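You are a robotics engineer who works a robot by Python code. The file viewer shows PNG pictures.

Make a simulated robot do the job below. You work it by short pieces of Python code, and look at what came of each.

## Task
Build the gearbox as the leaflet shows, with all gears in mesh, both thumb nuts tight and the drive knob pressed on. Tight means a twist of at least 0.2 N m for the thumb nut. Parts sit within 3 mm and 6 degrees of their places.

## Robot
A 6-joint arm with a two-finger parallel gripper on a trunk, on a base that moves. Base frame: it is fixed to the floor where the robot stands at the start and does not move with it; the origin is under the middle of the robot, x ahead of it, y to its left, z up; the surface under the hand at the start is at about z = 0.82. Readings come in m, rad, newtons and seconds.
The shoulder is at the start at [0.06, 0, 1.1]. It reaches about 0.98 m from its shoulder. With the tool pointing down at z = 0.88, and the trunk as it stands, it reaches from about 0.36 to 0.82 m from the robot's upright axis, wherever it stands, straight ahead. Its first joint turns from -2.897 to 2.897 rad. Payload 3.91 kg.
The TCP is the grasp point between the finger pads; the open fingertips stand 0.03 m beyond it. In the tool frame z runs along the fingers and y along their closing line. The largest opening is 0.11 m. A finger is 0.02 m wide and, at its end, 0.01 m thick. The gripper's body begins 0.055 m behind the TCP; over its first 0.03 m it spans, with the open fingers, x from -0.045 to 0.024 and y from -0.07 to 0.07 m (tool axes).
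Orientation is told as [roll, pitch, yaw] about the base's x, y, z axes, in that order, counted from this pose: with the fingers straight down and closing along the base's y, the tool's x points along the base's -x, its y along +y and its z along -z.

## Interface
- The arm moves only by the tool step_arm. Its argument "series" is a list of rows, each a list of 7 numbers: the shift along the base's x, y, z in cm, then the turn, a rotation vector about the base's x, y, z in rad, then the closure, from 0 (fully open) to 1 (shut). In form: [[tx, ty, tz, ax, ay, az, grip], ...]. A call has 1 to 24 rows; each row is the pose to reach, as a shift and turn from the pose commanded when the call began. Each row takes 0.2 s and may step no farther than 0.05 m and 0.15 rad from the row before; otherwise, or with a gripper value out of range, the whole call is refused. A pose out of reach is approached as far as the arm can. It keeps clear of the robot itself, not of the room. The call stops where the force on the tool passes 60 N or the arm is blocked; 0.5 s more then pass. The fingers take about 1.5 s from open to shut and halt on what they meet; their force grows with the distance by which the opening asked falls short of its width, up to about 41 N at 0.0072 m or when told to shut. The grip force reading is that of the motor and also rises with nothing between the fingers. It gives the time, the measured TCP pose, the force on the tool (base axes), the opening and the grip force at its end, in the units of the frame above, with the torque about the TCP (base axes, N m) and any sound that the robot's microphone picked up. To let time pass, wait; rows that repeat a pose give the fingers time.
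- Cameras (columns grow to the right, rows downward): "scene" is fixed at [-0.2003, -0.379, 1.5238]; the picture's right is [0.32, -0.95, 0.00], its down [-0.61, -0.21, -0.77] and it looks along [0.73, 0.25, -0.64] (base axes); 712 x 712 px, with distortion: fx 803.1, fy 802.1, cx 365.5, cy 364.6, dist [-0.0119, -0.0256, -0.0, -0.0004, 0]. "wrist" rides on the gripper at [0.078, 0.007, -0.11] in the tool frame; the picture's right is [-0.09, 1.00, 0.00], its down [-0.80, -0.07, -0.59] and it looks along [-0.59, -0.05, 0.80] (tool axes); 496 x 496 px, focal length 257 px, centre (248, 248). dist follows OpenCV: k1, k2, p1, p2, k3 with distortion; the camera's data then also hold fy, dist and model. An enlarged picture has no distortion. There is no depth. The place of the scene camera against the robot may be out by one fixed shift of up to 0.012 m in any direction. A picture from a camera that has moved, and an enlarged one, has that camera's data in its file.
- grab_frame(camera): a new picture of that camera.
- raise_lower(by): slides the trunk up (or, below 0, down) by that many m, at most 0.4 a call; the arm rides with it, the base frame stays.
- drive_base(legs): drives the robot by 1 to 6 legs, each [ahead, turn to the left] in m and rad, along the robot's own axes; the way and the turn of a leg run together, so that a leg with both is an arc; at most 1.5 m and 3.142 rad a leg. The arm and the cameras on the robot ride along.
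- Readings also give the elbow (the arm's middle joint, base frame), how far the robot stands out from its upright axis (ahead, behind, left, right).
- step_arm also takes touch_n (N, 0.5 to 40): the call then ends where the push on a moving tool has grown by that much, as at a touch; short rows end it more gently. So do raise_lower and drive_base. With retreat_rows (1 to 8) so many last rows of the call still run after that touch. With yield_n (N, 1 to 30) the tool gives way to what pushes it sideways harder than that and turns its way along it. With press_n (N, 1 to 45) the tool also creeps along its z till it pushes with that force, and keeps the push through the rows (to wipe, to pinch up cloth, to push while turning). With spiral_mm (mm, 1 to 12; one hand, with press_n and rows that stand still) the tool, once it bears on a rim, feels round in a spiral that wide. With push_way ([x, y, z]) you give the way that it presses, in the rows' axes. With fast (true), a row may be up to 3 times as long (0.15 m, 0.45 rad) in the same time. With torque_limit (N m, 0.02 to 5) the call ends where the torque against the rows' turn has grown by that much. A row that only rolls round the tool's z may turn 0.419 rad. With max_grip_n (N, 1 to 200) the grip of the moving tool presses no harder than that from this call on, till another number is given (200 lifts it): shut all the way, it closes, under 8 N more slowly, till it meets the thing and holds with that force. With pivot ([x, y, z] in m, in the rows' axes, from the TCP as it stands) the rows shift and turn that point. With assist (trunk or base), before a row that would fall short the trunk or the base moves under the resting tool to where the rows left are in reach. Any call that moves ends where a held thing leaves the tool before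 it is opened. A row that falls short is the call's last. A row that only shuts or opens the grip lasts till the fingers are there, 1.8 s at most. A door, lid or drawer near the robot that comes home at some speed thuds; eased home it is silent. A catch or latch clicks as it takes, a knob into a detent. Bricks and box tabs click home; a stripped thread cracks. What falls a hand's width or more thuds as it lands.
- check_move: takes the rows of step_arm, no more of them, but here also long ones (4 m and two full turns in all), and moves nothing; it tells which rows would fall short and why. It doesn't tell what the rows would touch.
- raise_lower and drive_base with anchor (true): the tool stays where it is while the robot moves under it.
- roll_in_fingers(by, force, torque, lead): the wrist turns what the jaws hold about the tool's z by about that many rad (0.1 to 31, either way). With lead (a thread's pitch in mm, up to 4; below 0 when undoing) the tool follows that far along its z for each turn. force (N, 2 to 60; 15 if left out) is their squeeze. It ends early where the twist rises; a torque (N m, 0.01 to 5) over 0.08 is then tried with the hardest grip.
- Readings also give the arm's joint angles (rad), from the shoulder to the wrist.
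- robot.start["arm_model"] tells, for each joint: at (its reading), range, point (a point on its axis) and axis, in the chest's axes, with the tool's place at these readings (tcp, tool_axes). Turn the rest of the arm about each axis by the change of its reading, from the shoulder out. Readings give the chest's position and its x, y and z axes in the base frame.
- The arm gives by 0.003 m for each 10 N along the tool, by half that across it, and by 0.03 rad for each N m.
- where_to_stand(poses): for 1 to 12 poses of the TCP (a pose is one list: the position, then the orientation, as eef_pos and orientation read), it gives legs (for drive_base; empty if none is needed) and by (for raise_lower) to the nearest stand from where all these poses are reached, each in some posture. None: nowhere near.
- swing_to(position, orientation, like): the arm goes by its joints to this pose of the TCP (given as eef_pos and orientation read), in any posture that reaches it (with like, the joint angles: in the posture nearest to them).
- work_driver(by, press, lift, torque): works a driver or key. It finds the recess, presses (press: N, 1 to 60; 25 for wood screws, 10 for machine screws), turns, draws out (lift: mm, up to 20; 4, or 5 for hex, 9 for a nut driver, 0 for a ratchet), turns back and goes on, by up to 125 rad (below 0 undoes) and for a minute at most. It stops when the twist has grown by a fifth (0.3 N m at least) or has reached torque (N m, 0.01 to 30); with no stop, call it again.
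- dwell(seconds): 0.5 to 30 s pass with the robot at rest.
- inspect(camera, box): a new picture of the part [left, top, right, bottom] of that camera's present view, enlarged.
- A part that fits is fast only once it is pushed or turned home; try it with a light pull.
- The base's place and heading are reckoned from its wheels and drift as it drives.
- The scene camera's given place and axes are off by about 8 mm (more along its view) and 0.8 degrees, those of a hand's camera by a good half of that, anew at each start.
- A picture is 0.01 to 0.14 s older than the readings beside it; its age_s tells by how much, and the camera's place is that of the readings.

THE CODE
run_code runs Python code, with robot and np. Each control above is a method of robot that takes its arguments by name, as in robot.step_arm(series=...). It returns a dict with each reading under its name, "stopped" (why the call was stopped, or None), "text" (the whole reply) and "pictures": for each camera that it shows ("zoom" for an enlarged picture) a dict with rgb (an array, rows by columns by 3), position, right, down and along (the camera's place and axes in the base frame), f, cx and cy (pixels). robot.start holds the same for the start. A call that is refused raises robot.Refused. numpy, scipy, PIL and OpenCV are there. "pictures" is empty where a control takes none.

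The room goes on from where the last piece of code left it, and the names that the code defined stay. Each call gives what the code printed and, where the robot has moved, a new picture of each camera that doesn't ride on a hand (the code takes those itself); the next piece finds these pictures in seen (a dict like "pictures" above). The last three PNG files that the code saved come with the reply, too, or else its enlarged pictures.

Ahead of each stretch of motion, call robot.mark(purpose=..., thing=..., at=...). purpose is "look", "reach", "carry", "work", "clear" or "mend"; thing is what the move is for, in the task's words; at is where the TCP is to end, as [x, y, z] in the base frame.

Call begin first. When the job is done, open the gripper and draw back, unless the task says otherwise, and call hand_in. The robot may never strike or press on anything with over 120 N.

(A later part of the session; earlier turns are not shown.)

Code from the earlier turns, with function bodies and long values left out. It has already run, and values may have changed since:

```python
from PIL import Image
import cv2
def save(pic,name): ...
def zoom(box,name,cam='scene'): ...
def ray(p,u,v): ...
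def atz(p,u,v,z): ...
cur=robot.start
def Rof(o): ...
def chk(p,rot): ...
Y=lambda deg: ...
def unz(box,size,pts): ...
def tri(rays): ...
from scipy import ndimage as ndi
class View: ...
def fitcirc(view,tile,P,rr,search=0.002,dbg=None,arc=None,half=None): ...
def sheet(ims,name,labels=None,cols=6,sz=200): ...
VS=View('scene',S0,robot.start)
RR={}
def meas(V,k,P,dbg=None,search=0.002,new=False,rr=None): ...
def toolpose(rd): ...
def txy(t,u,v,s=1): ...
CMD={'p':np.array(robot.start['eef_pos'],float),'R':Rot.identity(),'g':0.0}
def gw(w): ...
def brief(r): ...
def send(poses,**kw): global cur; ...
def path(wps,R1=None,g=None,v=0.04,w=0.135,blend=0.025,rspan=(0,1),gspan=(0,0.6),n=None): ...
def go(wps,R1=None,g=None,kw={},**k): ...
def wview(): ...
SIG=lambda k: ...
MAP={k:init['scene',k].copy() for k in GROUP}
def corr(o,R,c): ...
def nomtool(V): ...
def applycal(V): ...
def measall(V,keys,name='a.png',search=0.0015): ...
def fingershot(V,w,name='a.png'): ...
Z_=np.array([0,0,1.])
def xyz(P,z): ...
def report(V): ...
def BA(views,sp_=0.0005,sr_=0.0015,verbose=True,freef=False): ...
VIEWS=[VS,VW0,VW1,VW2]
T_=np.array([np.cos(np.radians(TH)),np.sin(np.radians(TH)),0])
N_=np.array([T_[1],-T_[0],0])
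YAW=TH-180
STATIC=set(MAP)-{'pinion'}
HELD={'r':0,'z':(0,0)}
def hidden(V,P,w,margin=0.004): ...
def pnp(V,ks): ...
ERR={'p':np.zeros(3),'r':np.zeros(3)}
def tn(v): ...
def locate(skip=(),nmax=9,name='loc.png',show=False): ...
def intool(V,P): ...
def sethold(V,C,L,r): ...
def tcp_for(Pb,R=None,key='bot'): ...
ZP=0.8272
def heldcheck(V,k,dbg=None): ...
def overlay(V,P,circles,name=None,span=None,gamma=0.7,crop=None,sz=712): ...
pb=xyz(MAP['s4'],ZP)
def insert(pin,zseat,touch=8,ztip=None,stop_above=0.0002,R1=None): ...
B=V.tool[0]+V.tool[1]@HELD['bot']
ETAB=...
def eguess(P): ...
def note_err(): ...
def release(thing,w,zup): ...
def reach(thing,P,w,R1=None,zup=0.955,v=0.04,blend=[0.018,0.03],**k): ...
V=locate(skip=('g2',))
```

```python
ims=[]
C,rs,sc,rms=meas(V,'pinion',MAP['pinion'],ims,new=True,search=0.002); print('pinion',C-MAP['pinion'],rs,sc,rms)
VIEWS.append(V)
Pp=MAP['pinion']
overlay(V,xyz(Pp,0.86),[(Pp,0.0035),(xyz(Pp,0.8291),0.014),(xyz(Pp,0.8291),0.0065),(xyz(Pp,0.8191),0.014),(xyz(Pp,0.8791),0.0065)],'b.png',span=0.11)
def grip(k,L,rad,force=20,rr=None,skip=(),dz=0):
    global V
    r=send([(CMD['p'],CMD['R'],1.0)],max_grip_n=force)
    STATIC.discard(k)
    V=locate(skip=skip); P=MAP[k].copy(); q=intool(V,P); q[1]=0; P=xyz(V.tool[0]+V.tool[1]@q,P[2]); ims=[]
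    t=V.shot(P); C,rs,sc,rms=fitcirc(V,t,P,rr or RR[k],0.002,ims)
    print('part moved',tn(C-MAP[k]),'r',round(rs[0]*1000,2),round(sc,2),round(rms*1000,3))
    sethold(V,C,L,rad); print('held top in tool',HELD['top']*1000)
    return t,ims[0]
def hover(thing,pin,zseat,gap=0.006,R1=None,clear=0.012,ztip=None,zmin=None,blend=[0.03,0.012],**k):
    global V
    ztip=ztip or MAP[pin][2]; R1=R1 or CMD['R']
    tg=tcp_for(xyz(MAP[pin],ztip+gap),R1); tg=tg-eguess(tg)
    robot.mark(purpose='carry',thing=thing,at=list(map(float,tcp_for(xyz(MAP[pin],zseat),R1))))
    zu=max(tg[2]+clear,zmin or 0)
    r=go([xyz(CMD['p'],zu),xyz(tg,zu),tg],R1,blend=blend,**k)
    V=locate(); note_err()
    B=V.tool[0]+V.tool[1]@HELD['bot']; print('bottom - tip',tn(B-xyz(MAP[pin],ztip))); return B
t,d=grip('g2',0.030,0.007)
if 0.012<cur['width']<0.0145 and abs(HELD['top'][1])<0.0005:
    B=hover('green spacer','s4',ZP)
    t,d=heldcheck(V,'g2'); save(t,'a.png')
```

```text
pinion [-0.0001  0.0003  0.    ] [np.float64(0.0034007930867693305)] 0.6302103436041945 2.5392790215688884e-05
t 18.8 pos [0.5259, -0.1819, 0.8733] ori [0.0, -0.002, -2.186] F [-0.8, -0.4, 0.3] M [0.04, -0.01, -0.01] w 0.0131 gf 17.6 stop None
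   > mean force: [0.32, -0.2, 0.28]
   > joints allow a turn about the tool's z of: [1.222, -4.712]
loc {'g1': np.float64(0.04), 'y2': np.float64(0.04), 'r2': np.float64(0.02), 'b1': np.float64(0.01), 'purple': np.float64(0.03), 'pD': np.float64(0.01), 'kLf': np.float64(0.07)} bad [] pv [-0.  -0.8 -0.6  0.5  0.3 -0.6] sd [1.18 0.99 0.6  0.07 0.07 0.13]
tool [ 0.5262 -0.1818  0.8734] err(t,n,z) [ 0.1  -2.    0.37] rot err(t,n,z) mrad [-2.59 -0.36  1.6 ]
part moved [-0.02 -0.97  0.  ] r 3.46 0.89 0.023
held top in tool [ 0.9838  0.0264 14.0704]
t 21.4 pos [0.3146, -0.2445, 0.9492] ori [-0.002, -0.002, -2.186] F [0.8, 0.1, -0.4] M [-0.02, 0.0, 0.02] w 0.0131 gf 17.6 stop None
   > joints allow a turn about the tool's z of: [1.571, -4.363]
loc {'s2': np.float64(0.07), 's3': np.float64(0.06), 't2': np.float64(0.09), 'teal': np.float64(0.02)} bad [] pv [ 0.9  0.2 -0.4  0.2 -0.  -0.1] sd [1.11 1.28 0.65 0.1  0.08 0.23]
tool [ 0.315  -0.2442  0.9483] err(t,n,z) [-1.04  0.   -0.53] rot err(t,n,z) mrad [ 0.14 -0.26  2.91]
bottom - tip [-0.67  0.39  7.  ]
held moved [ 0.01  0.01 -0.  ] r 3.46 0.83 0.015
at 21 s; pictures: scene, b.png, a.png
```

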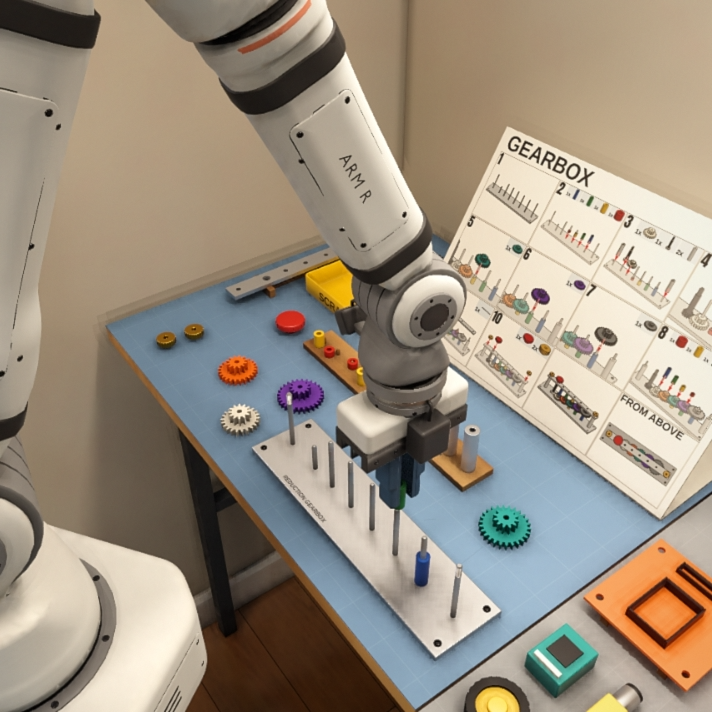

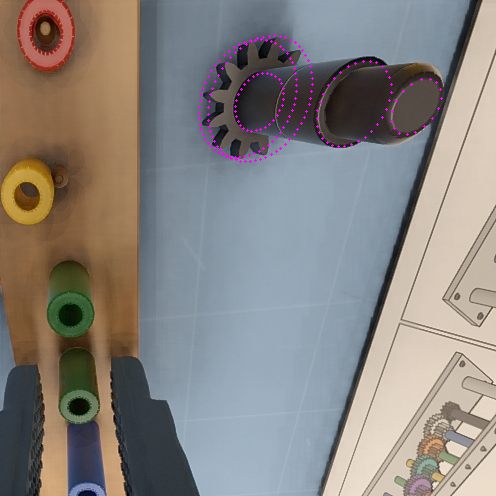

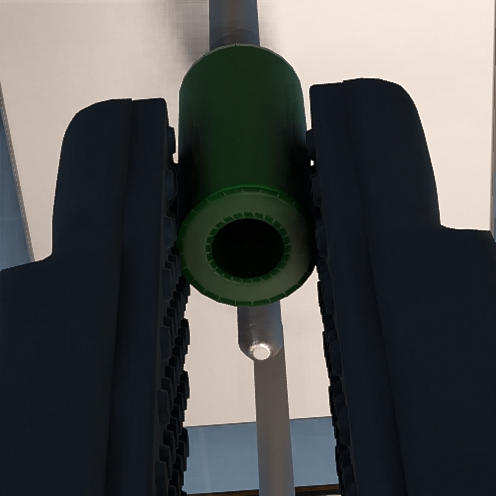

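```python
r=insert('s4',ZP)
V=locate()
B=V.tool[0]+V.tool[1]@HELD['bot']; print('bottom - seat',tn(B-xyz(MAP['s4'],ZP)))
overlay(VS,B,[(B,0.007)],'a.png',crop=0.05);
u=(MAP['g1']-MAP['t2']); u[2]=0; u/=np.linalg.norm(u)
PEG={k:xyz(MAP['g1'],0.8293)+u*0.032*i for i,k in enumerate(['g1','y2','r2','r1','y1'])}
PEG.update({k:xyz(MAP['g1'],0.8293)-u*0.032*i for i,k in enumerate(['g1','g2','b1','b2','t1','t2'])})
for k in('y2','r2','r1','y1'): print(k,tn(PEG[k]-xyz(MAP[k],0.8293)))
overlay(VS,PEG['r2']+u*0.016+[0,0,0.005],[(PEG[k]+[0,0,h],r_) for k in('y2','r1','y1') for h,r_ in((0,0.0024),(0.01,0.001))],'b.png',crop=0.1);
overlay(VS,(PEG['g2']+PEG['b2'])/2+[0,0,0.005],[(PEG[k]+[0,0,h],r_) for k in('g2','b2') for h,r_ in((0,0.0024),(0.01,0.001),(0.02,0.001))],'c.png',crop=0.1);
```

```text
t 25.3 pos [0.3141, -0.2418, 0.8709] ori [0.0, 0.0, -2.186] F [-0.3, -0.7, 1.3] M [0.01, 0.01, 0.01] w 0.0131 gf 17.0 stop None
   > joints allow a turn about the tool's z of: [1.571, -4.363]
loc {'s2': np.float64(0.04), 's3': np.float64(0.05), 'teal': np.float64(0.02)} bad [] pv [-1.  -0.3 -0.3  0.1 -1.3 -0.9] sd [1.08 1.37 0.75 0.05 0.09 0.19]
tool [ 0.3154 -0.2431  0.871 ] err(t,n,z) [-0.55  0.03 -1.01] rot err(t,n,z) mrad [-2.52 -0.28  2.52]
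bottom - seat [ 0.48  0.15 -0.28]
y2 [1.93 8.86 0.  ]
r2 [ 0.85 -0.09  0.  ]
r1 [-5.46 10.65  0.  ]
y1 [0.67 9.28 0.  ]
at 25 s; pictures: scene, a.png, b.png, c.png
```

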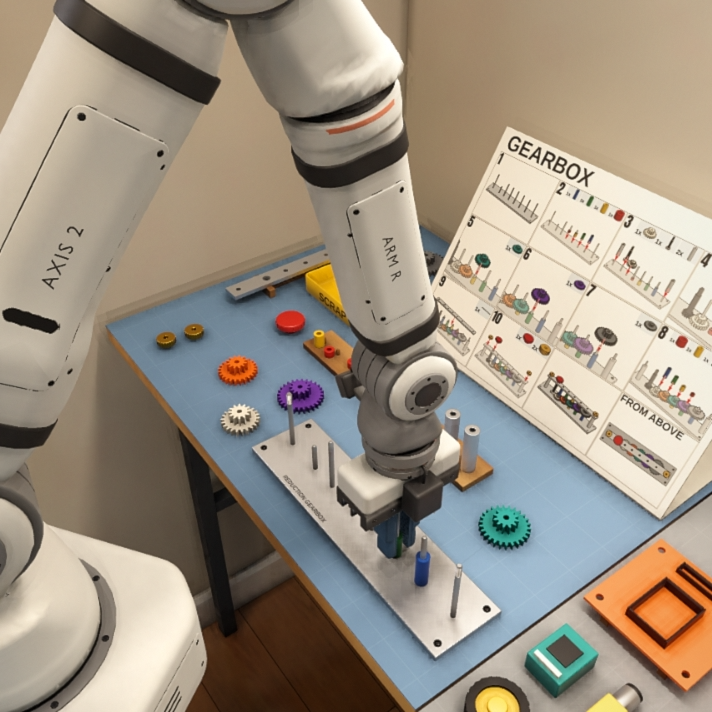

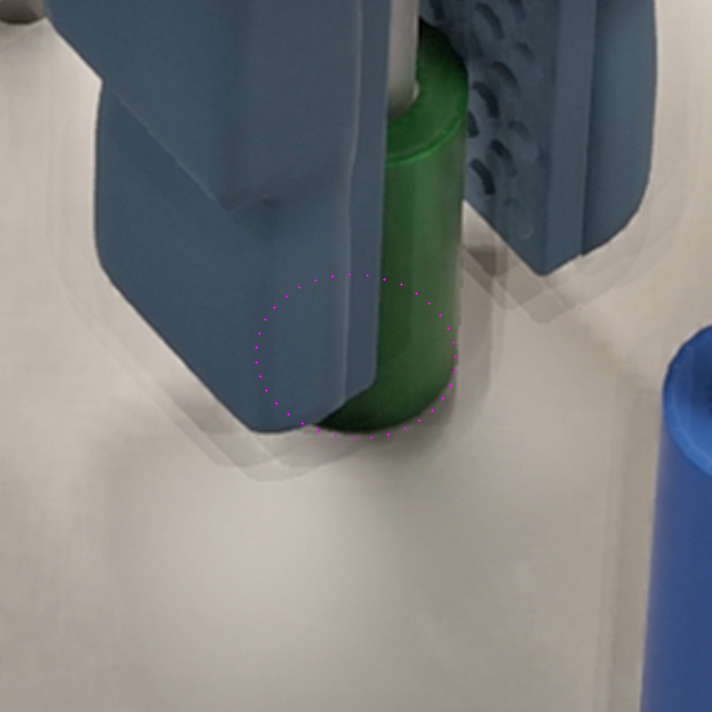

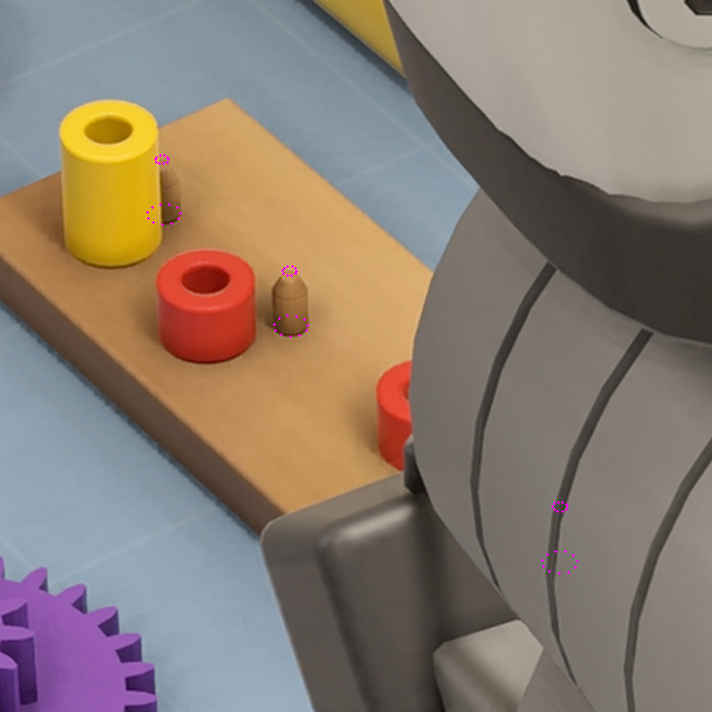

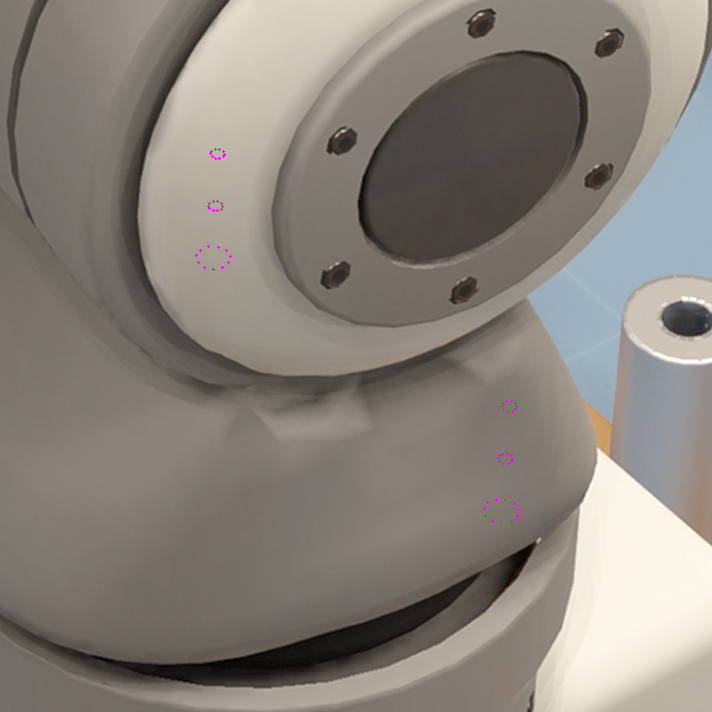

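```python
release('green spacer',0.024,0.955)
r=reach('yellow spacer',xyz(MAP['y2']-0.0005*N_,0.8718),0.024)
V=locate(skip=('y2',)); note_err(); save(V.pic,'w.png'); VIEWS.append(V)
print('y2 in tool',intool(V,MAP['y2'])*1000)
overlay(V,MAP['y2'],[(MAP['y2'],0.007),(PEG['y2']+[0,0,0.01],0.001)],'a.png');
```

```text
t 26.0 pos [0.3142, -0.2418, 0.8707] ori [0.0, 0.0, -2.186] F [0.4, 0.2, 0.1] M [0.03, 0.02, 0.03] w 0.024 gf 0.1 stop None
   > mean force: [0.03, 0.08, 0.16]
   > joints allow a turn about the tool's z of: [1.571, -4.363]
t 29.2 pos [0.5581, -0.1249, 0.871] ori [-0.002, 0.0, -2.186] F [0.3, -0.6, -0.1] M [0.01, 0.02, -0.02] w 0.024 gf 0.0 stop None
   > joints allow a turn about the tool's z of: [1.047, -4.887]
loc {'y1': np.float64(0.04), 'r1': np.float64(0.04), 'r2': np.float64(0.01), 'g1': np.float64(0.03), 'purple': np.float64(0.02), 'kLn': np.float64(0.11)} bad [] pv [-0.1 -0.   0.5  0.3  0.7 -0.2] sd [1.34 1.35 0.82 0.08 0.07 0.14]
tool [ 0.5577 -0.1247  0.8708] err(t,n,z) [ 1.85 -0.08 -1.02] rot err(t,n,z) mrad [-1.01 -0.9   1.36]
y2 in tool [-1.642  -1.0218 21.4569]
at 29 s; pictures: scene, w.png, a.png
```

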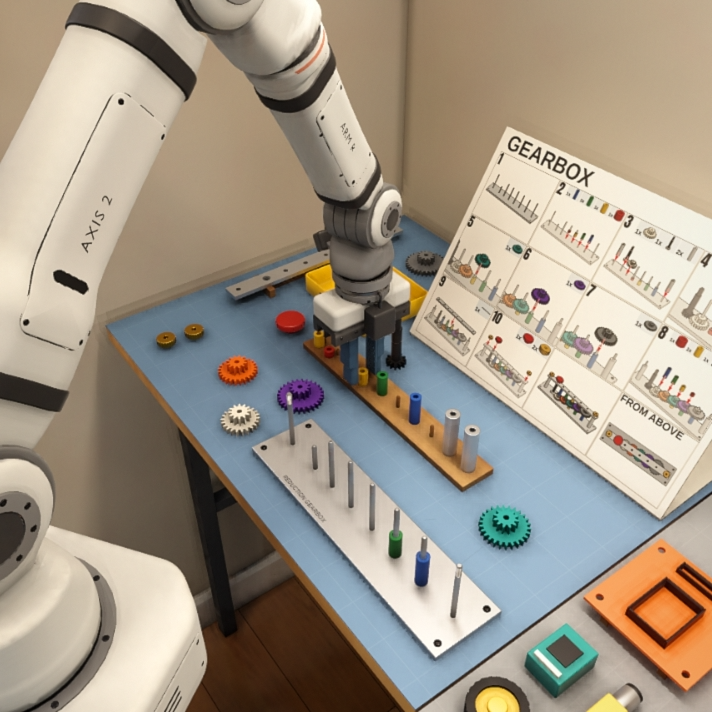

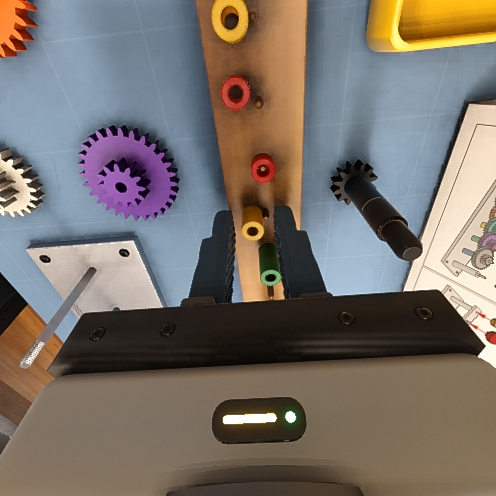

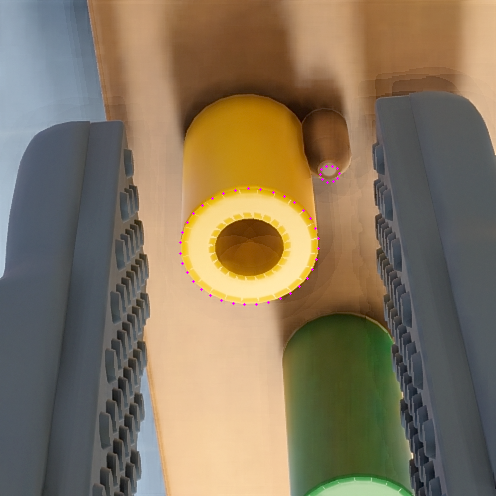

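```python
def grip(k,L,rad,force=20,rr=None,skip=(),shift=None):
    global V
    ps=[]
    p=CMD['p']
    if shift is not None:
        p=CMD['p']+shift; ps.append((p,CMD['R'],CMD['g']))
    r=send(ps+[(p,CMD['R'],1.0)],max_grip_n=force)
    STATIC.discard(k)
    V=locate(skip=skip); P=MAP[k].copy(); q=intool(V,P); q[1]=0; P=xyz(V.tool[0]+V.tool[1]@q,P[2]); ims=[]
    t=V.shot(P); C,rs,sc,rms=fitcirc(V,t,P,rr or RR[k],0.002,ims)
    print('part moved',tn(C-MAP[k]),'r',round(rs[0]*1000,2),round(sc,2),round(rms*1000,3))
    sethold(V,C,L,rad); print('held top in tool',HELD['top']*1000)
    return t,ims[0]
def centre(V,k,bias=0): 
    d=MAP[k]-V.tool[0]+bias; d[2]=0; return d
t,d=grip('y2',0.020,0.007,shift=centre(V,'y2',-0.0003*N_))
save(t,'b.png')
if 0.012<cur['width']<0.0145 and abs(HELD['top'][1])<0.0005:
    B=hover('yellow spacer','s3',ZP,clear=0.016)
    t,d=heldcheck(V,'y2')
    overlay(V,B,[(B,0.007),(V.tool[0]+V.tool[1]@HELD['top'],0.007)],'a.png')
```

```text
t 30.5 pos [0.5546, -0.1258, 0.8711] ori [0.0, 0.0, -2.186] F [-0.3, -0.1, -0.2] M [0.0, 0.02, 0.01] w 0.013 gf 17.4 stop None
   > joints allow a turn about the tool's z of: [1.047, -4.887]
loc {'r2': np.float64(0.04), 'purple': np.float64(0.01), 'kLn': np.float64(0.21)} bad [] pv [ 0.2  0.2 -0.5  0.9  0.4  0.6] sd [1.48 1.42 1.14 0.16 0.09 0.27]
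tool [ 0.5549 -0.1259  0.8705] err(t,n,z) [ 0.92 -0.37 -1.31] rot err(t,n,z) mrad [-1.83 -0.08  1.71]
part moved [ 0.1  -0.54  0.  ] r 3.45 1.13 0.012
held top in tool [ 1.0351  0.017  21.1653]
t 33.1 pos [0.3376, -0.2095, 0.943] ori [-0.002, 0.0, -2.186] F [-0.3, -0.4, 0.3] M [0.0, -0.02, 0.04] w 0.013 gf 17.9 stop None
   > joints allow a turn about the tool's z of: [1.396, -4.538]
loc {'s1': np.float64(0.06), 's2': np.float64(0.12), 's4': np.float64(0.05), 't1': np.float64(0.04), 's5': np.float64(0.05), 't2': np.float64(0.04), 'teal': np.float64(0.05)} bad [] pv [ 0.4 -1.2 -0.9  1.8  1.1 -0.9] sd [0.83 0.82 0.45 0.07 0.07 0.12]
tool [ 0.339  -0.2099  0.9435] err(t,n,z) [ 0.42  0.19 -1.55] rot err(t,n,z) mrad [-0.89  0.83  2.59]
bottom - tip [1.3  0.27 5.16]
held moved [0.01 0.01 0.  ] r 3.44 1.05 0.012
at 33 s; pictures: scene, b.png, a.png
```

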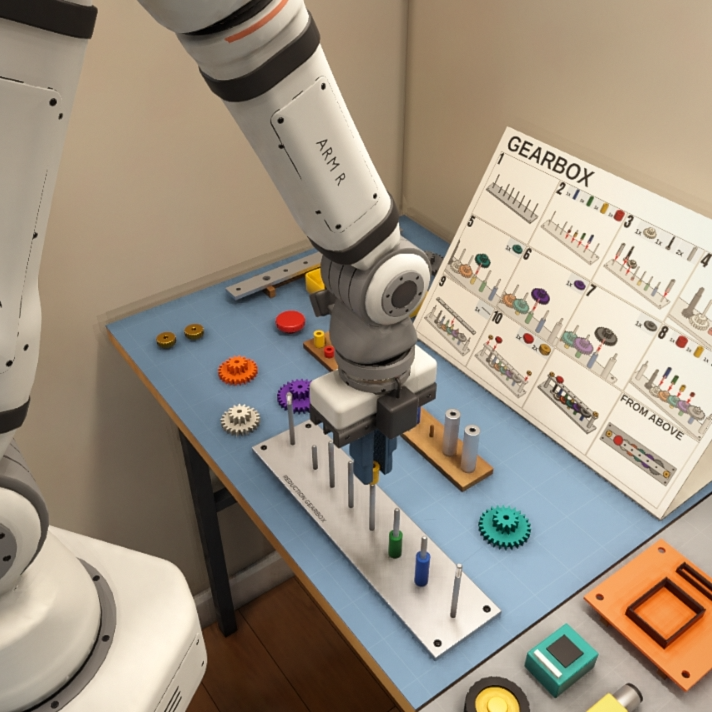

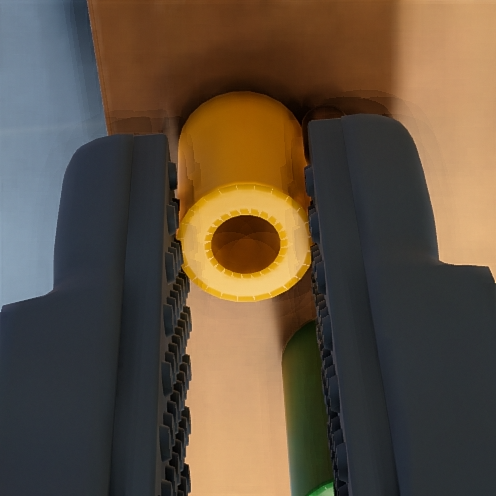

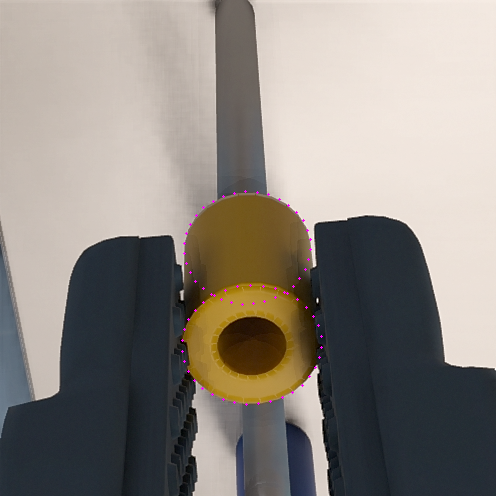

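```python
def seatcheck(pin,zseat,name='a.png',rad=None,crop=0.06):
    global V
    V=locate()
    B=V.tool[0]+V.tool[1]@HELD['bot']; e=tn(B-xyz(MAP[pin],zseat)); print('bottom - seat',e)
    if name: overlay(VS,B,[(B,rad or HELD['r'])],name,crop=crop)
    return e
r=insert('s3',ZP)
e=seatcheck('s3',ZP)
if not r['stopped'] and abs(e[2])<1.2:
    release('yellow spacer',0.024,0.955)
    r=reach('red spacer',xyz(MAP['r2'],0.8618),0.024)
    V=locate(skip=('r2',)); note_err(); save(V.pic,'w.png'); VIEWS.append(V)
    print('r2 in tool',intool(V,MAP['r2'])*1000)
```

```text
t 36.9 pos [0.3375, -0.2103, 0.8704] ori [0.0, 0.0, -2.186] F [2.0, 2.3, 1.8] M [0.04, -0.01, 0.03] w 0.013 gf 17.6 stop None
   > joints allow a turn about the tool's z of: [1.396, -4.538]
loc {'s1': np.float64(0.08), 's2': np.float64(0.05)} bad [] pv [ 0.1  0.1 -1.1  0.4 -1.3  0.1] sd [1.5  1.5  1.56 0.11 0.1  0.23]
tool [ 0.3373 -0.2111  0.8694] err(t,n,z) [-0.27 -0.14 -0.75] rot err(t,n,z) mrad [-2.15  1.07  2.53]
bottom - seat [-0.68 -0.28  0.99]
t 37.8 pos [0.3371, -0.2104, 0.8701] ori [0.0, 0.002, -2.186] F [0.1, -1.2, -0.4] M [-0.01, 0.03, 0.03] w 0.0237 gf 0.0 stop None
   > mean force: [0.84, 0.47, 0.48]
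   > joints allow a turn about the tool's z of: [1.396, -4.538]
t 41.2 pos [0.5816, -0.1049, 0.8615] ori [0.0, 0.002, -2.186] F [0.0, 0.2, 0.9] M [0.0, -0.02, 0.02] w 0.0237 gf 0.0 stop None
   > joints allow a turn about the tool's z of: [1.047, -4.887]
loc {'y1': np.float64(0.01), 'r1': np.float64(0.07), 'purple': np.float64(0.02)} bad [] pv [ 0.1  0.1 -0.8  0.3 -0.3  1. ] sd [1.49 1.47 1.   0.13 0.08 0.25]
tool [ 0.5811 -0.1048  0.8619] err(t,n,z) [-0.03 -0.31 -0.78] rot err(t,n,z) mrad [-1.28  0.15  1.9 ]
r2 in tool [ 1.6604  0.0326 22.6068]
at 41 s; pictures: scene, a.png, w.png
```

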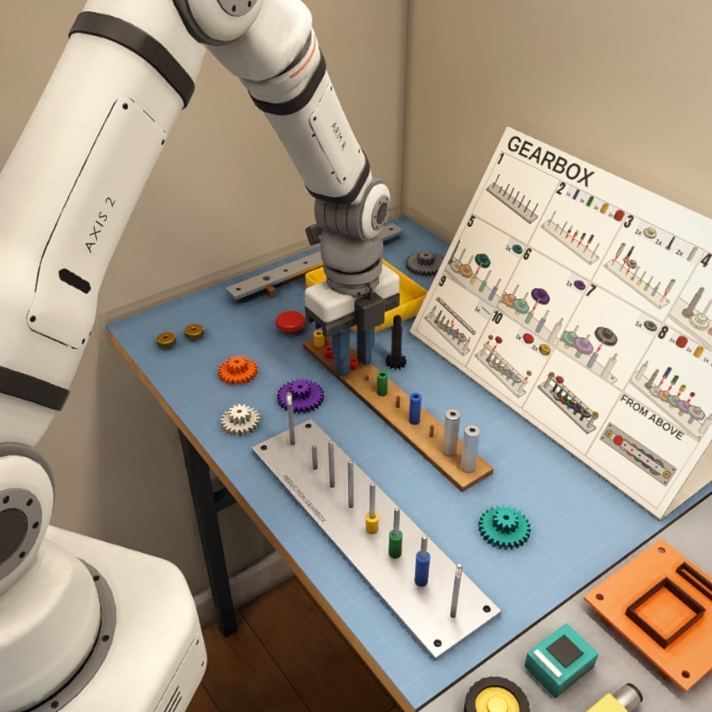

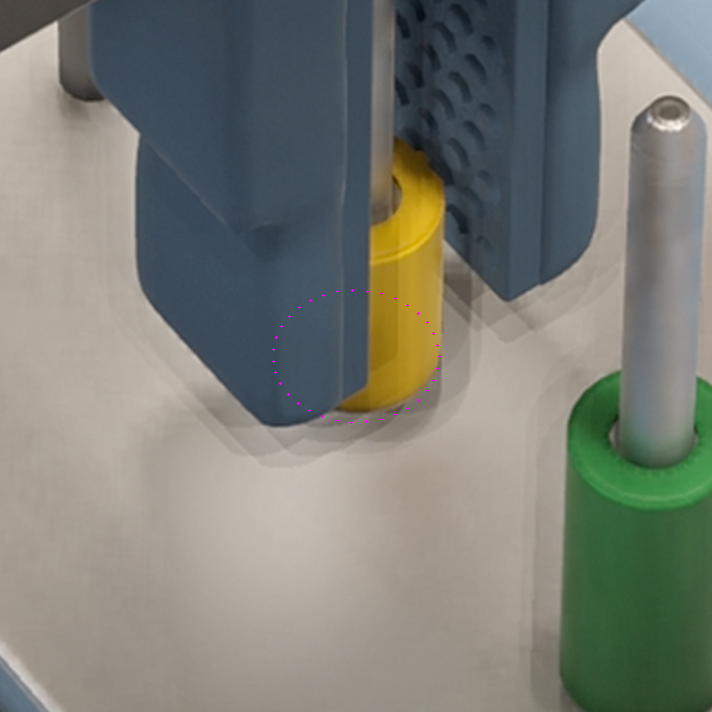

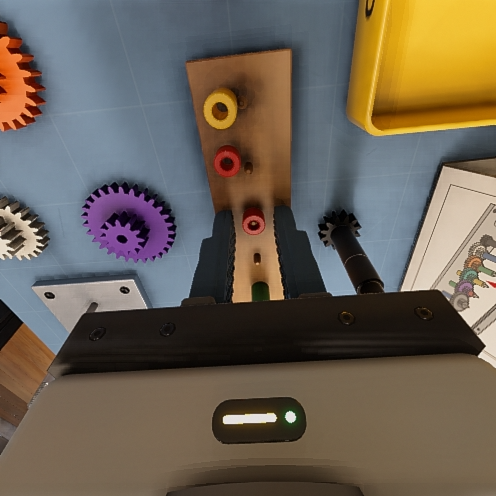

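```python
def insert(pin,zseat,touch=8,ztip=None,stop_above=0.0,R1=None,gain=0.7):
    ztip=ztip or MAP[pin][2]; R1=R1 or CMD['R']
    em=np.mean([e for a,e in ETAB if np.linalg.norm(a-CMD['p'])<0.2],0); e=gain*ERR['p']+(1-gain)*em
    f=lambda z: tcp_for(xyz(MAP[pin],z),R1)-e
    zs=[ztip+0.003,ztip+0.001,ztip-0.002]; z=zs[-1]; zend=zseat+stop_above
    zs=[a for a in zs if a>zend+0.001]; z=zs[-1]
    while z-0.005>zend+0.003: z-=0.005; zs.append(z)
    zs+= [(z+zend)/2 if z-zend<0.004 else zend+0.002,zend]
    return send([(f(z),R1,CMD['g']) for z in zs],touch_n=touch)
t,d=grip('r2',0.010,0.007)
save(t,'b.png')
if 0.012<cur['width']<0.0145 and abs(HELD['top'][1])<0.0005:
    B=hover('red spacer','s2',ZP,clear=0.016)
    t,d=heldcheck(V,'r2')
    overlay(V,B,[(B,0.007),(V.tool[0]+V.tool[1]@HELD['top'],0.007)],'a.png')
```

```text
t 42.2 pos [0.5818, -0.105, 0.8616] ori [0.0, 0.0, -2.186] F [-0.2, -0.4, 1.2] M [0.03, 0.0, 0.06] w 0.0129 gf 18.3 stop None
   > mean force: [-0.07, 0.0, 0.37]
   > joints allow a turn about the tool's z of: [1.047, -4.887]
loc {'y1': np.float64(0.01), 'r1': np.float64(0.07), 'purple': np.float64(0.02), 'kLf': np.float64(0.01), 'kLn': np.float64(0.09)} bad [] pv [ 0.1  0.1 -0.7  0.3 -0.5  0.8] sd [1.48 1.4  0.94 0.13 0.08 0.25]
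tool [ 0.5814 -0.105   0.862 ] err(t,n,z) [ 0.   -0.01 -0.76] rot err(t,n,z) mrad [-0.79 -0.41  1.84]
part moved [0.21 0.31 0.  ] r 3.46 0.96 0.022
held top in tool [ 1.8566  0.0465 22.6255]
t 44.9 pos [0.3587, -0.1798, 0.9364] ori [0.0, 0.0, -2.186] F [-0.9, -0.4, -0.3] M [-0.02, 0.0, 0.01] w 0.0128 gf 18.2 stop None
   > joints allow a turn about the tool's z of: [1.396, -4.538]
loc {'s1': np.float64(0.07), 'pD': np.float64(0.04), 's3': np.float64(0.07), 't1': np.float64(0.11), 't2': np.float64(0.12), 'teal': np.float64(0.02)} bad [] pv [ 0.9  0.3 -0.5  1.5  0.1 -0.7] sd [0.69 1.03 0.43 0.08 0.06 0.13]
tool [ 0.3589 -0.1798  0.9361] err(t,n,z) [ 0.34 -0.61 -1.05] rot err(t,n,z) mrad [-1.44  0.89  3.37]
bottom - tip [ 0.2  -0.64  6.29]
held moved [0.06 0.   0.  ] r 3.46 0.76 0.033
at 45 s; pictures: scene, b.png, a.png
```

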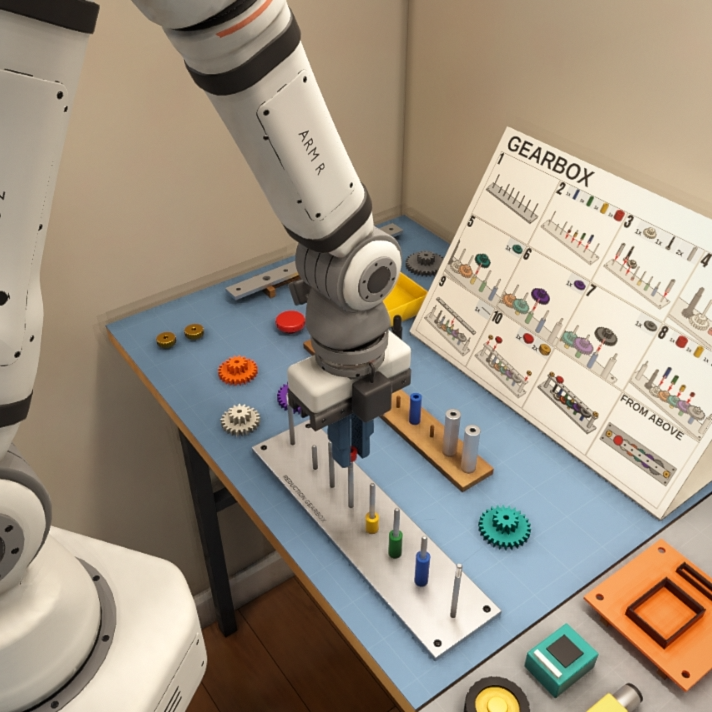

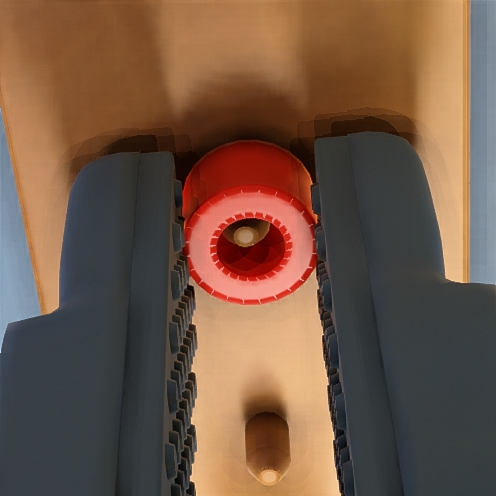

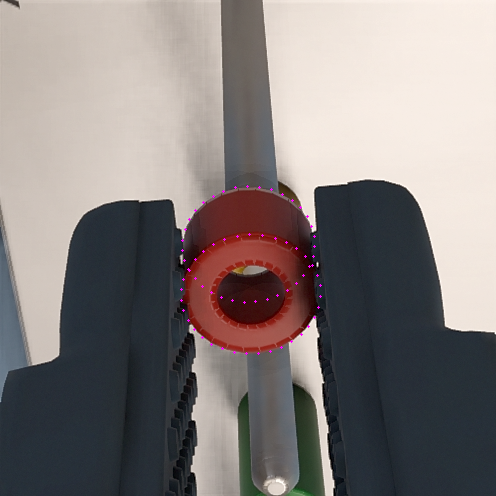

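```python
r=insert('s2',ZP)
e=seatcheck('s2',ZP)
ims=[VS.ortho(VS.tiles[k],xyz(MAP[k],z),0.034,0.0001) for z in (0.8391,0.8291) for k in ['white','orange','teal','purple','grey']]
ims=[255*(np.clip(i,0,255)/255)**0.7 for i in ims]
sheet(ims,'b.png',cols=5,sz=340)
```

```text
t 48.6 pos [0.3587, -0.1807, 0.8608] ori [0.0, 0.0, -2.186] F [0.0, 1.1, 0.8] M [0.01, 0.01, 0.03] w 0.0128 gf 18.3 stop None
   > joints allow a turn about the tool's z of: [1.396, -4.712]
loc {'pD': np.float64(0.01)} bad [] pv [-0.   0.  -0.   0.6  0.5 -0.1] sd [1.5  1.5  1.49 0.14 0.11 0.8 ]
tool [ 0.3593 -0.1808  0.8593] err(t,n,z) [-0.12 -0.42 -1.53] rot err(t,n,z) mrad [-1.84  1.32  1.59]
bottom - seat [-0.37  0.2  -0.52]
at 49 s; pictures: scene, a.png, b.png
```

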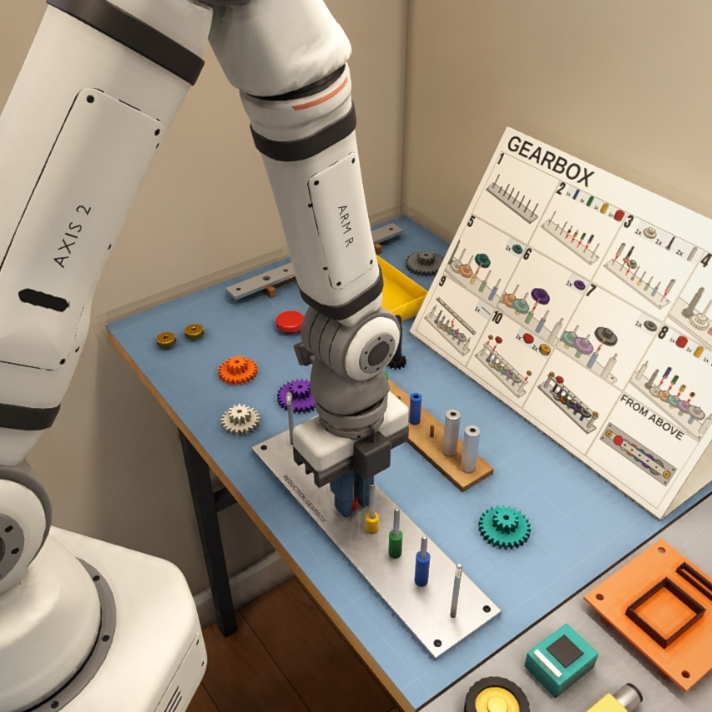

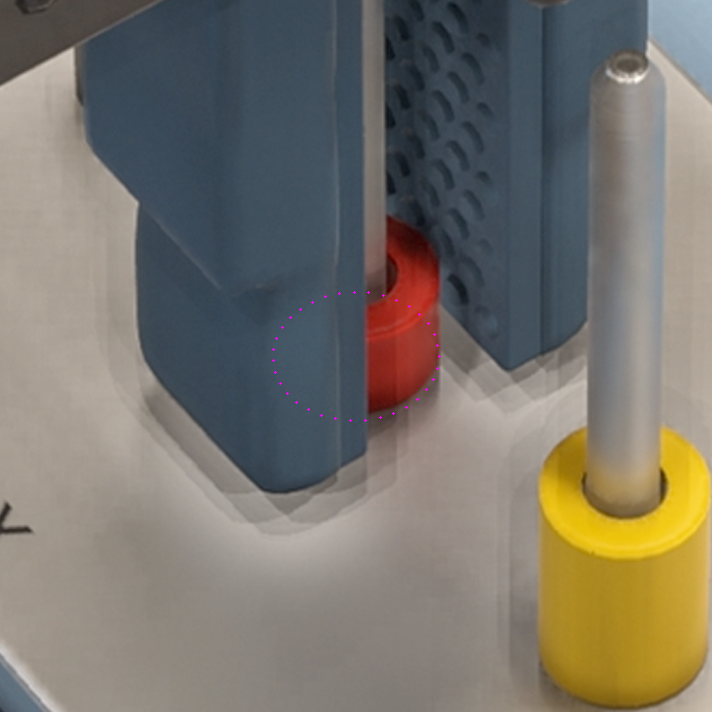

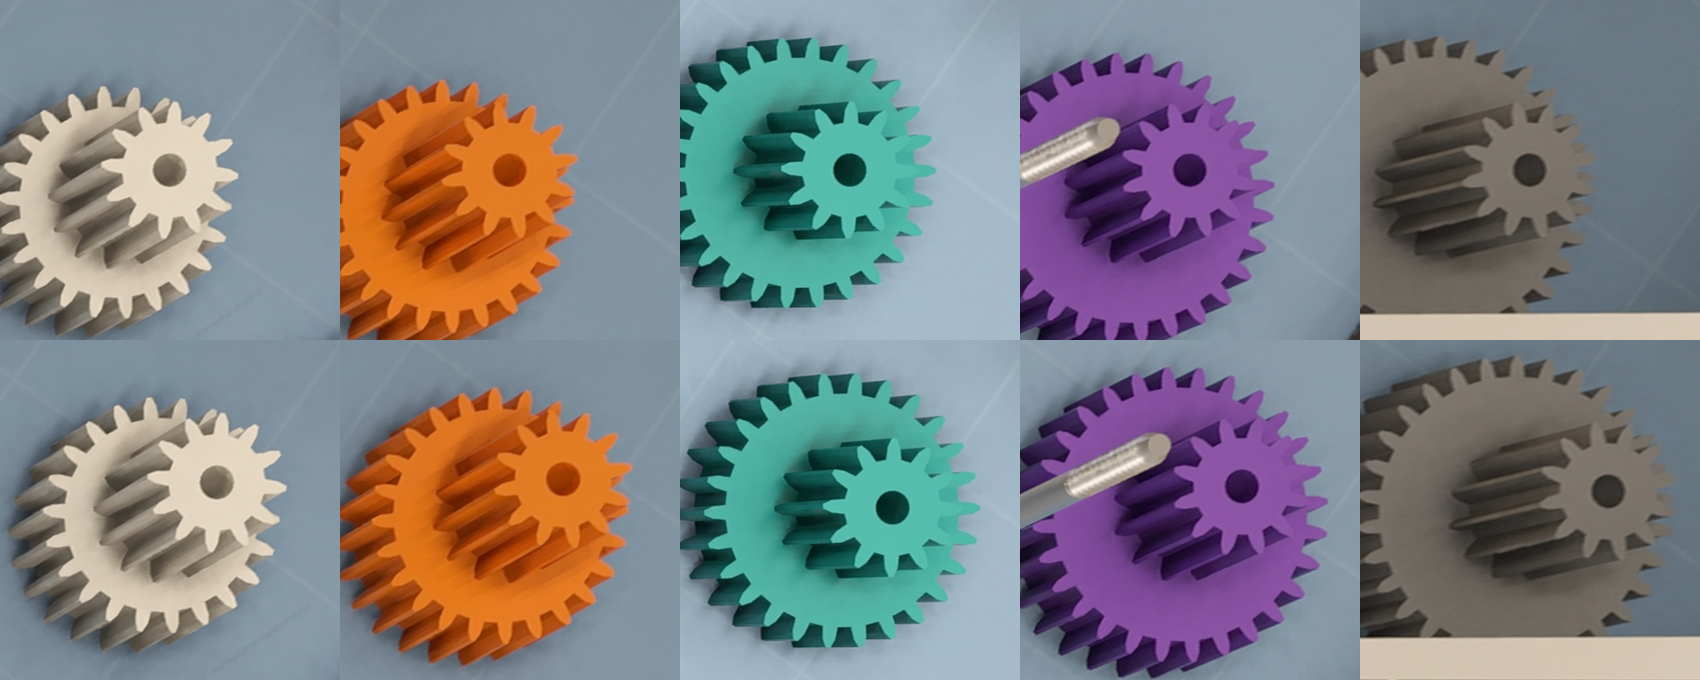

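```python
NT=dict(white=22,orange=24,teal=26,purple=28,grey=30)
def tmpl(N):
    rp=N*0.001; dr=np.array([-2.0,-1.4,-0.8,-0.2,0.4,0.9,1.4])*1e-3
    hw=np.interp(dr,np.array([-2.5,-1.0,0,1.0,1.8])*1e-3,np.array([1.55,1.5,1.25,0.85,0.45])*1e-3)
    sl=np.gradient(hw,dr); pts=[];nr=[]
    for sg in(-1,1):
        pts.append(np.c_[rp+dr,sg*hw]); n=np.c_[-sl,sg*np.ones_like(sl)]; nr.append(n/np.linalg.norm(n,axis=1)[:,None])
    pts.append([[rp+0.0018,0]]); nr.append([[1,0]])
    pts=np.vstack(pts); nr=np.vstack(nr); a=np.arange(N)*2*np.pi/N
    zc=(pts[:,0]+1j*pts[:,1])[None]*np.exp(1j*a)[:,None]; zn=(nr[:,0]+1j*nr[:,1])[None]*np.exp(1j*a)[:,None]
    return zc,zn
def gearfit(V,tile,C,N,dbg=None,free=0.0006,ph0=None,mask=None):
    res=0.0001; half=N*0.001+0.005
    im=V.ortho(tile,C,half,res); n=im.shape[0]//2; L=np.sqrt(np.clip(im,0,255)+4)
    gx=np.stack([ndi.gaussian_filter(L[...,c],1.5,order=(0,1)) for c in range(3)],-1); gy=-np.stack([ndi.gaussian_filter(L[...,c],1.5,order=(1,0)) for c in range(3)],-1)
    zc,zn=tmpl(N)
    def sc(x):
        e=np.exp(1j*x[0]); p=zc*e+x[1]+1j*x[2]; nn=zn*e
        u=(n+p.real/res).astype(np.float32); v=(n-p.imag/res).astype(np.float32)
        a=cv2.remap(gx,u,v,cv2.INTER_LINEAR); b=cv2.remap(gy,u,v,cv2.INTER_LINEAR)
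        g=np.linalg.norm(a*nn.real[...,None]+b*nn.imag[...,None],axis=-1); t=np.linalg.norm(-a*nn.imag[...,None]+b*nn.real[...,None],axis=-1)
        return np.sqrt(np.clip(g-t,0,0.6)).mean()
    ph=np.linspace(0,2*np.pi/N,40,endpoint=False); offs=np.arange(-free,free+1e-9,0.0003) if free else [0]
    cand=sorted([(sc([a,dx,dy]),a,dx,dy) for a in ph for dx in offs for dy in offs],reverse=True)
    from scipy.optimize import minimize
    x=np.array(cand[0][1:]); S=np.array([0.01,0.0002,0.0002])
    m=minimize(lambda y:-sc(x+y*S),np.zeros(3),method='Nelder-Mead',options=dict(initial_simplex=np.vstack([np.zeros(3),np.eye(3)]),xatol=0.02,fatol=1e-5)); x=x+m.x*S
    if dbg is not None:
        d=np.clip(255*(np.clip(im,0,255)/255)**0.6,0,255).astype(np.uint8); d=cv2.resize(d,None,fx=2,fy=2,interpolation=cv2.INTER_CUBIC)
        for p in (zc*np.exp(1j*x[0])+x[1]+1j*x[2]).ravel(): cv2.circle(d,(int(round(2*(n+p.real/res)+0.5)),int(round(2*(n-p.imag/res)+0.5))),1,(255,0,255) if im[n,n+50,1]>60 else (0,255,0),-1)
        dbg.append(d)
    return np.degrees(x[0])%(360/N),np.array([C[0]+x[1],C[1]+x[2],C[2]]),-m.fun,np.median([c[0] for c in cand])
GP={};ims=[];ims2=[]
for k in NT:
    a=gearfit(VS,VS.tiles[k],MAP[k],12,ims); b=gearfit(VS,VS.tiles[k],xyz(MAP[k],0.8271),NT[k],ims2,free=0.0009)
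    GP[k]=(a[0],b[0]); print(k,'pinion',round(a[0],1),np.round((a[1]-MAP[k])[:2]*1000,2),np.round(a[2:],2),'wheel',round(b[0],1),np.round((b[1]-MAP[k])[:2]*1000,2),np.round(b[2:],2))
sheet(ims+ims2,'b.png',cols=5,sz=360)
```

```text
white pinion 25.1 [-0.08  0.02] [0.76 0.18] wheel 14.1 [0.21 0.17] [0.69 0.18]
orange pinion 10.1 [-0.04 -0.01] [0.71 0.18] wheel 2.5 [0.1  0.12] [0.67 0.2 ]
teal pinion 28.7 [-0.1   0.03] [0.65 0.16] wheel 0.9 [0.06 0.04] [0.73 0.19]
purple pinion 15.8 [-0.07 -0.04] [0.62 0.16] wheel 5.2 [0.04 0.03] [0.69 0.18]
grey pinion 11.4 [ 0.   -0.04] [0.58 0.16] wheel 5.3 [0.22 0.01] [0.47 0.14]
at 49 s; pictures: b.png
```

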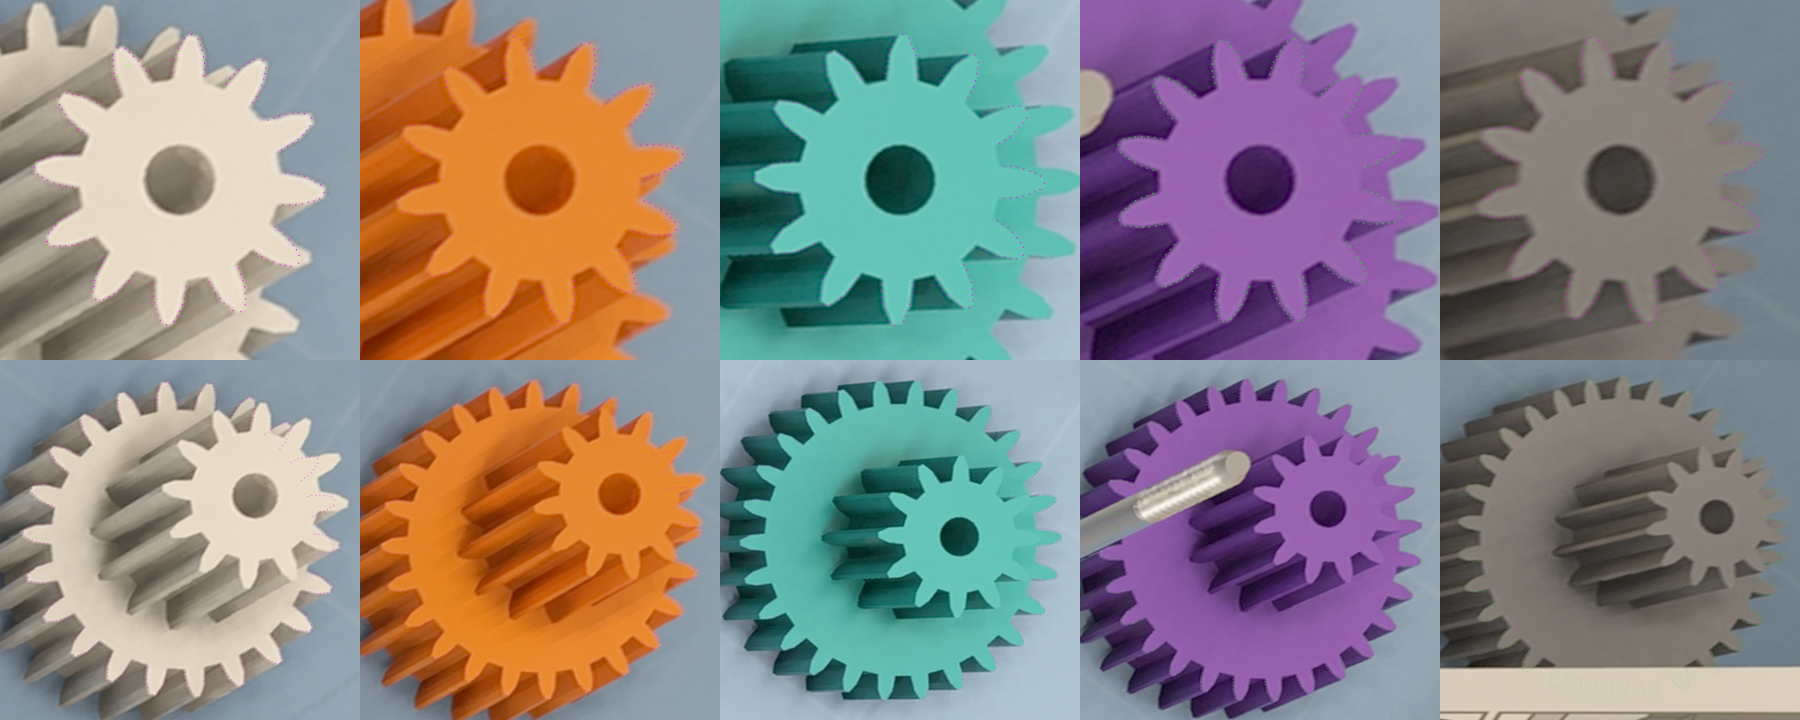

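```python
def gripyaw(ph,near):
    y=ph+15-90; return y+30*np.round((near-y)/30)
yw=gripyaw(GP['white'][0],YAW+3); print(yw)
release('red spacer',0.024,0.955)
r=reach('white gear',xyz(MAP['white'],0.8602),0.040,Y(yw),gspan=(0.25,0.6),rspan=(0.25,0.8))
V=locate(skip=('white',)); note_err(); save(V.pic,'w.png'); VIEWS.append(V)
print('white in tool',intool(V,MAP['white'])*1000)
ims=[]; t=V.shot(MAP['white'],span=0.06); a=gearfit(V,t,MAP['white'],12,ims); print(a[0],tn(a[1]-MAP['white']),a[2:]); save(t,'a.png')
```

```text
-109.86927336316066
t 49.5 pos [0.3588, -0.1807, 0.8607] ori [0.0, 0.0, -2.186] F [0.3, 0.3, -0.3] M [0.01, -0.01, 0.0] w 0.024 gf 0.0 stop None
   > mean force: [-0.03, -0.25, 0.06]
   > joints allow a turn about the tool's z of: [1.396, -4.712]
t 52.4 pos [0.4475, -0.0045, 0.8607] ori [0.002, 0.001, -1.914] F [0.4, -0.2, 0.2] M [-0.03, 0.03, 0.01] w 0.0405 gf 0.1 stop None
   > joints allow a turn about the tool's z of: [1.047, -4.887]
loc {'orange': np.float64(0.01), 'purple': np.float64(0.01)} bad [] pv [-0.3 -0.1  0.3 -0.1  0.1  0.7] sd [1.42 1.49 1.03 0.1  0.12 0.22]
tool [ 0.4474 -0.005   0.8596] err(t,n,z) [ 0.54 -1.07 -1.42] rot err(t,n,z) mrad [-3.91  2.2   3.44]
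white in tool [-0.1537  0.4441 20.5575]
25.08320734198976 [0.24 0.05 0.  ] (np.float64(0.6197536731979096), np.float64(0.16094136714792945))
at 52 s; pictures: scene, w.png, a.png
```

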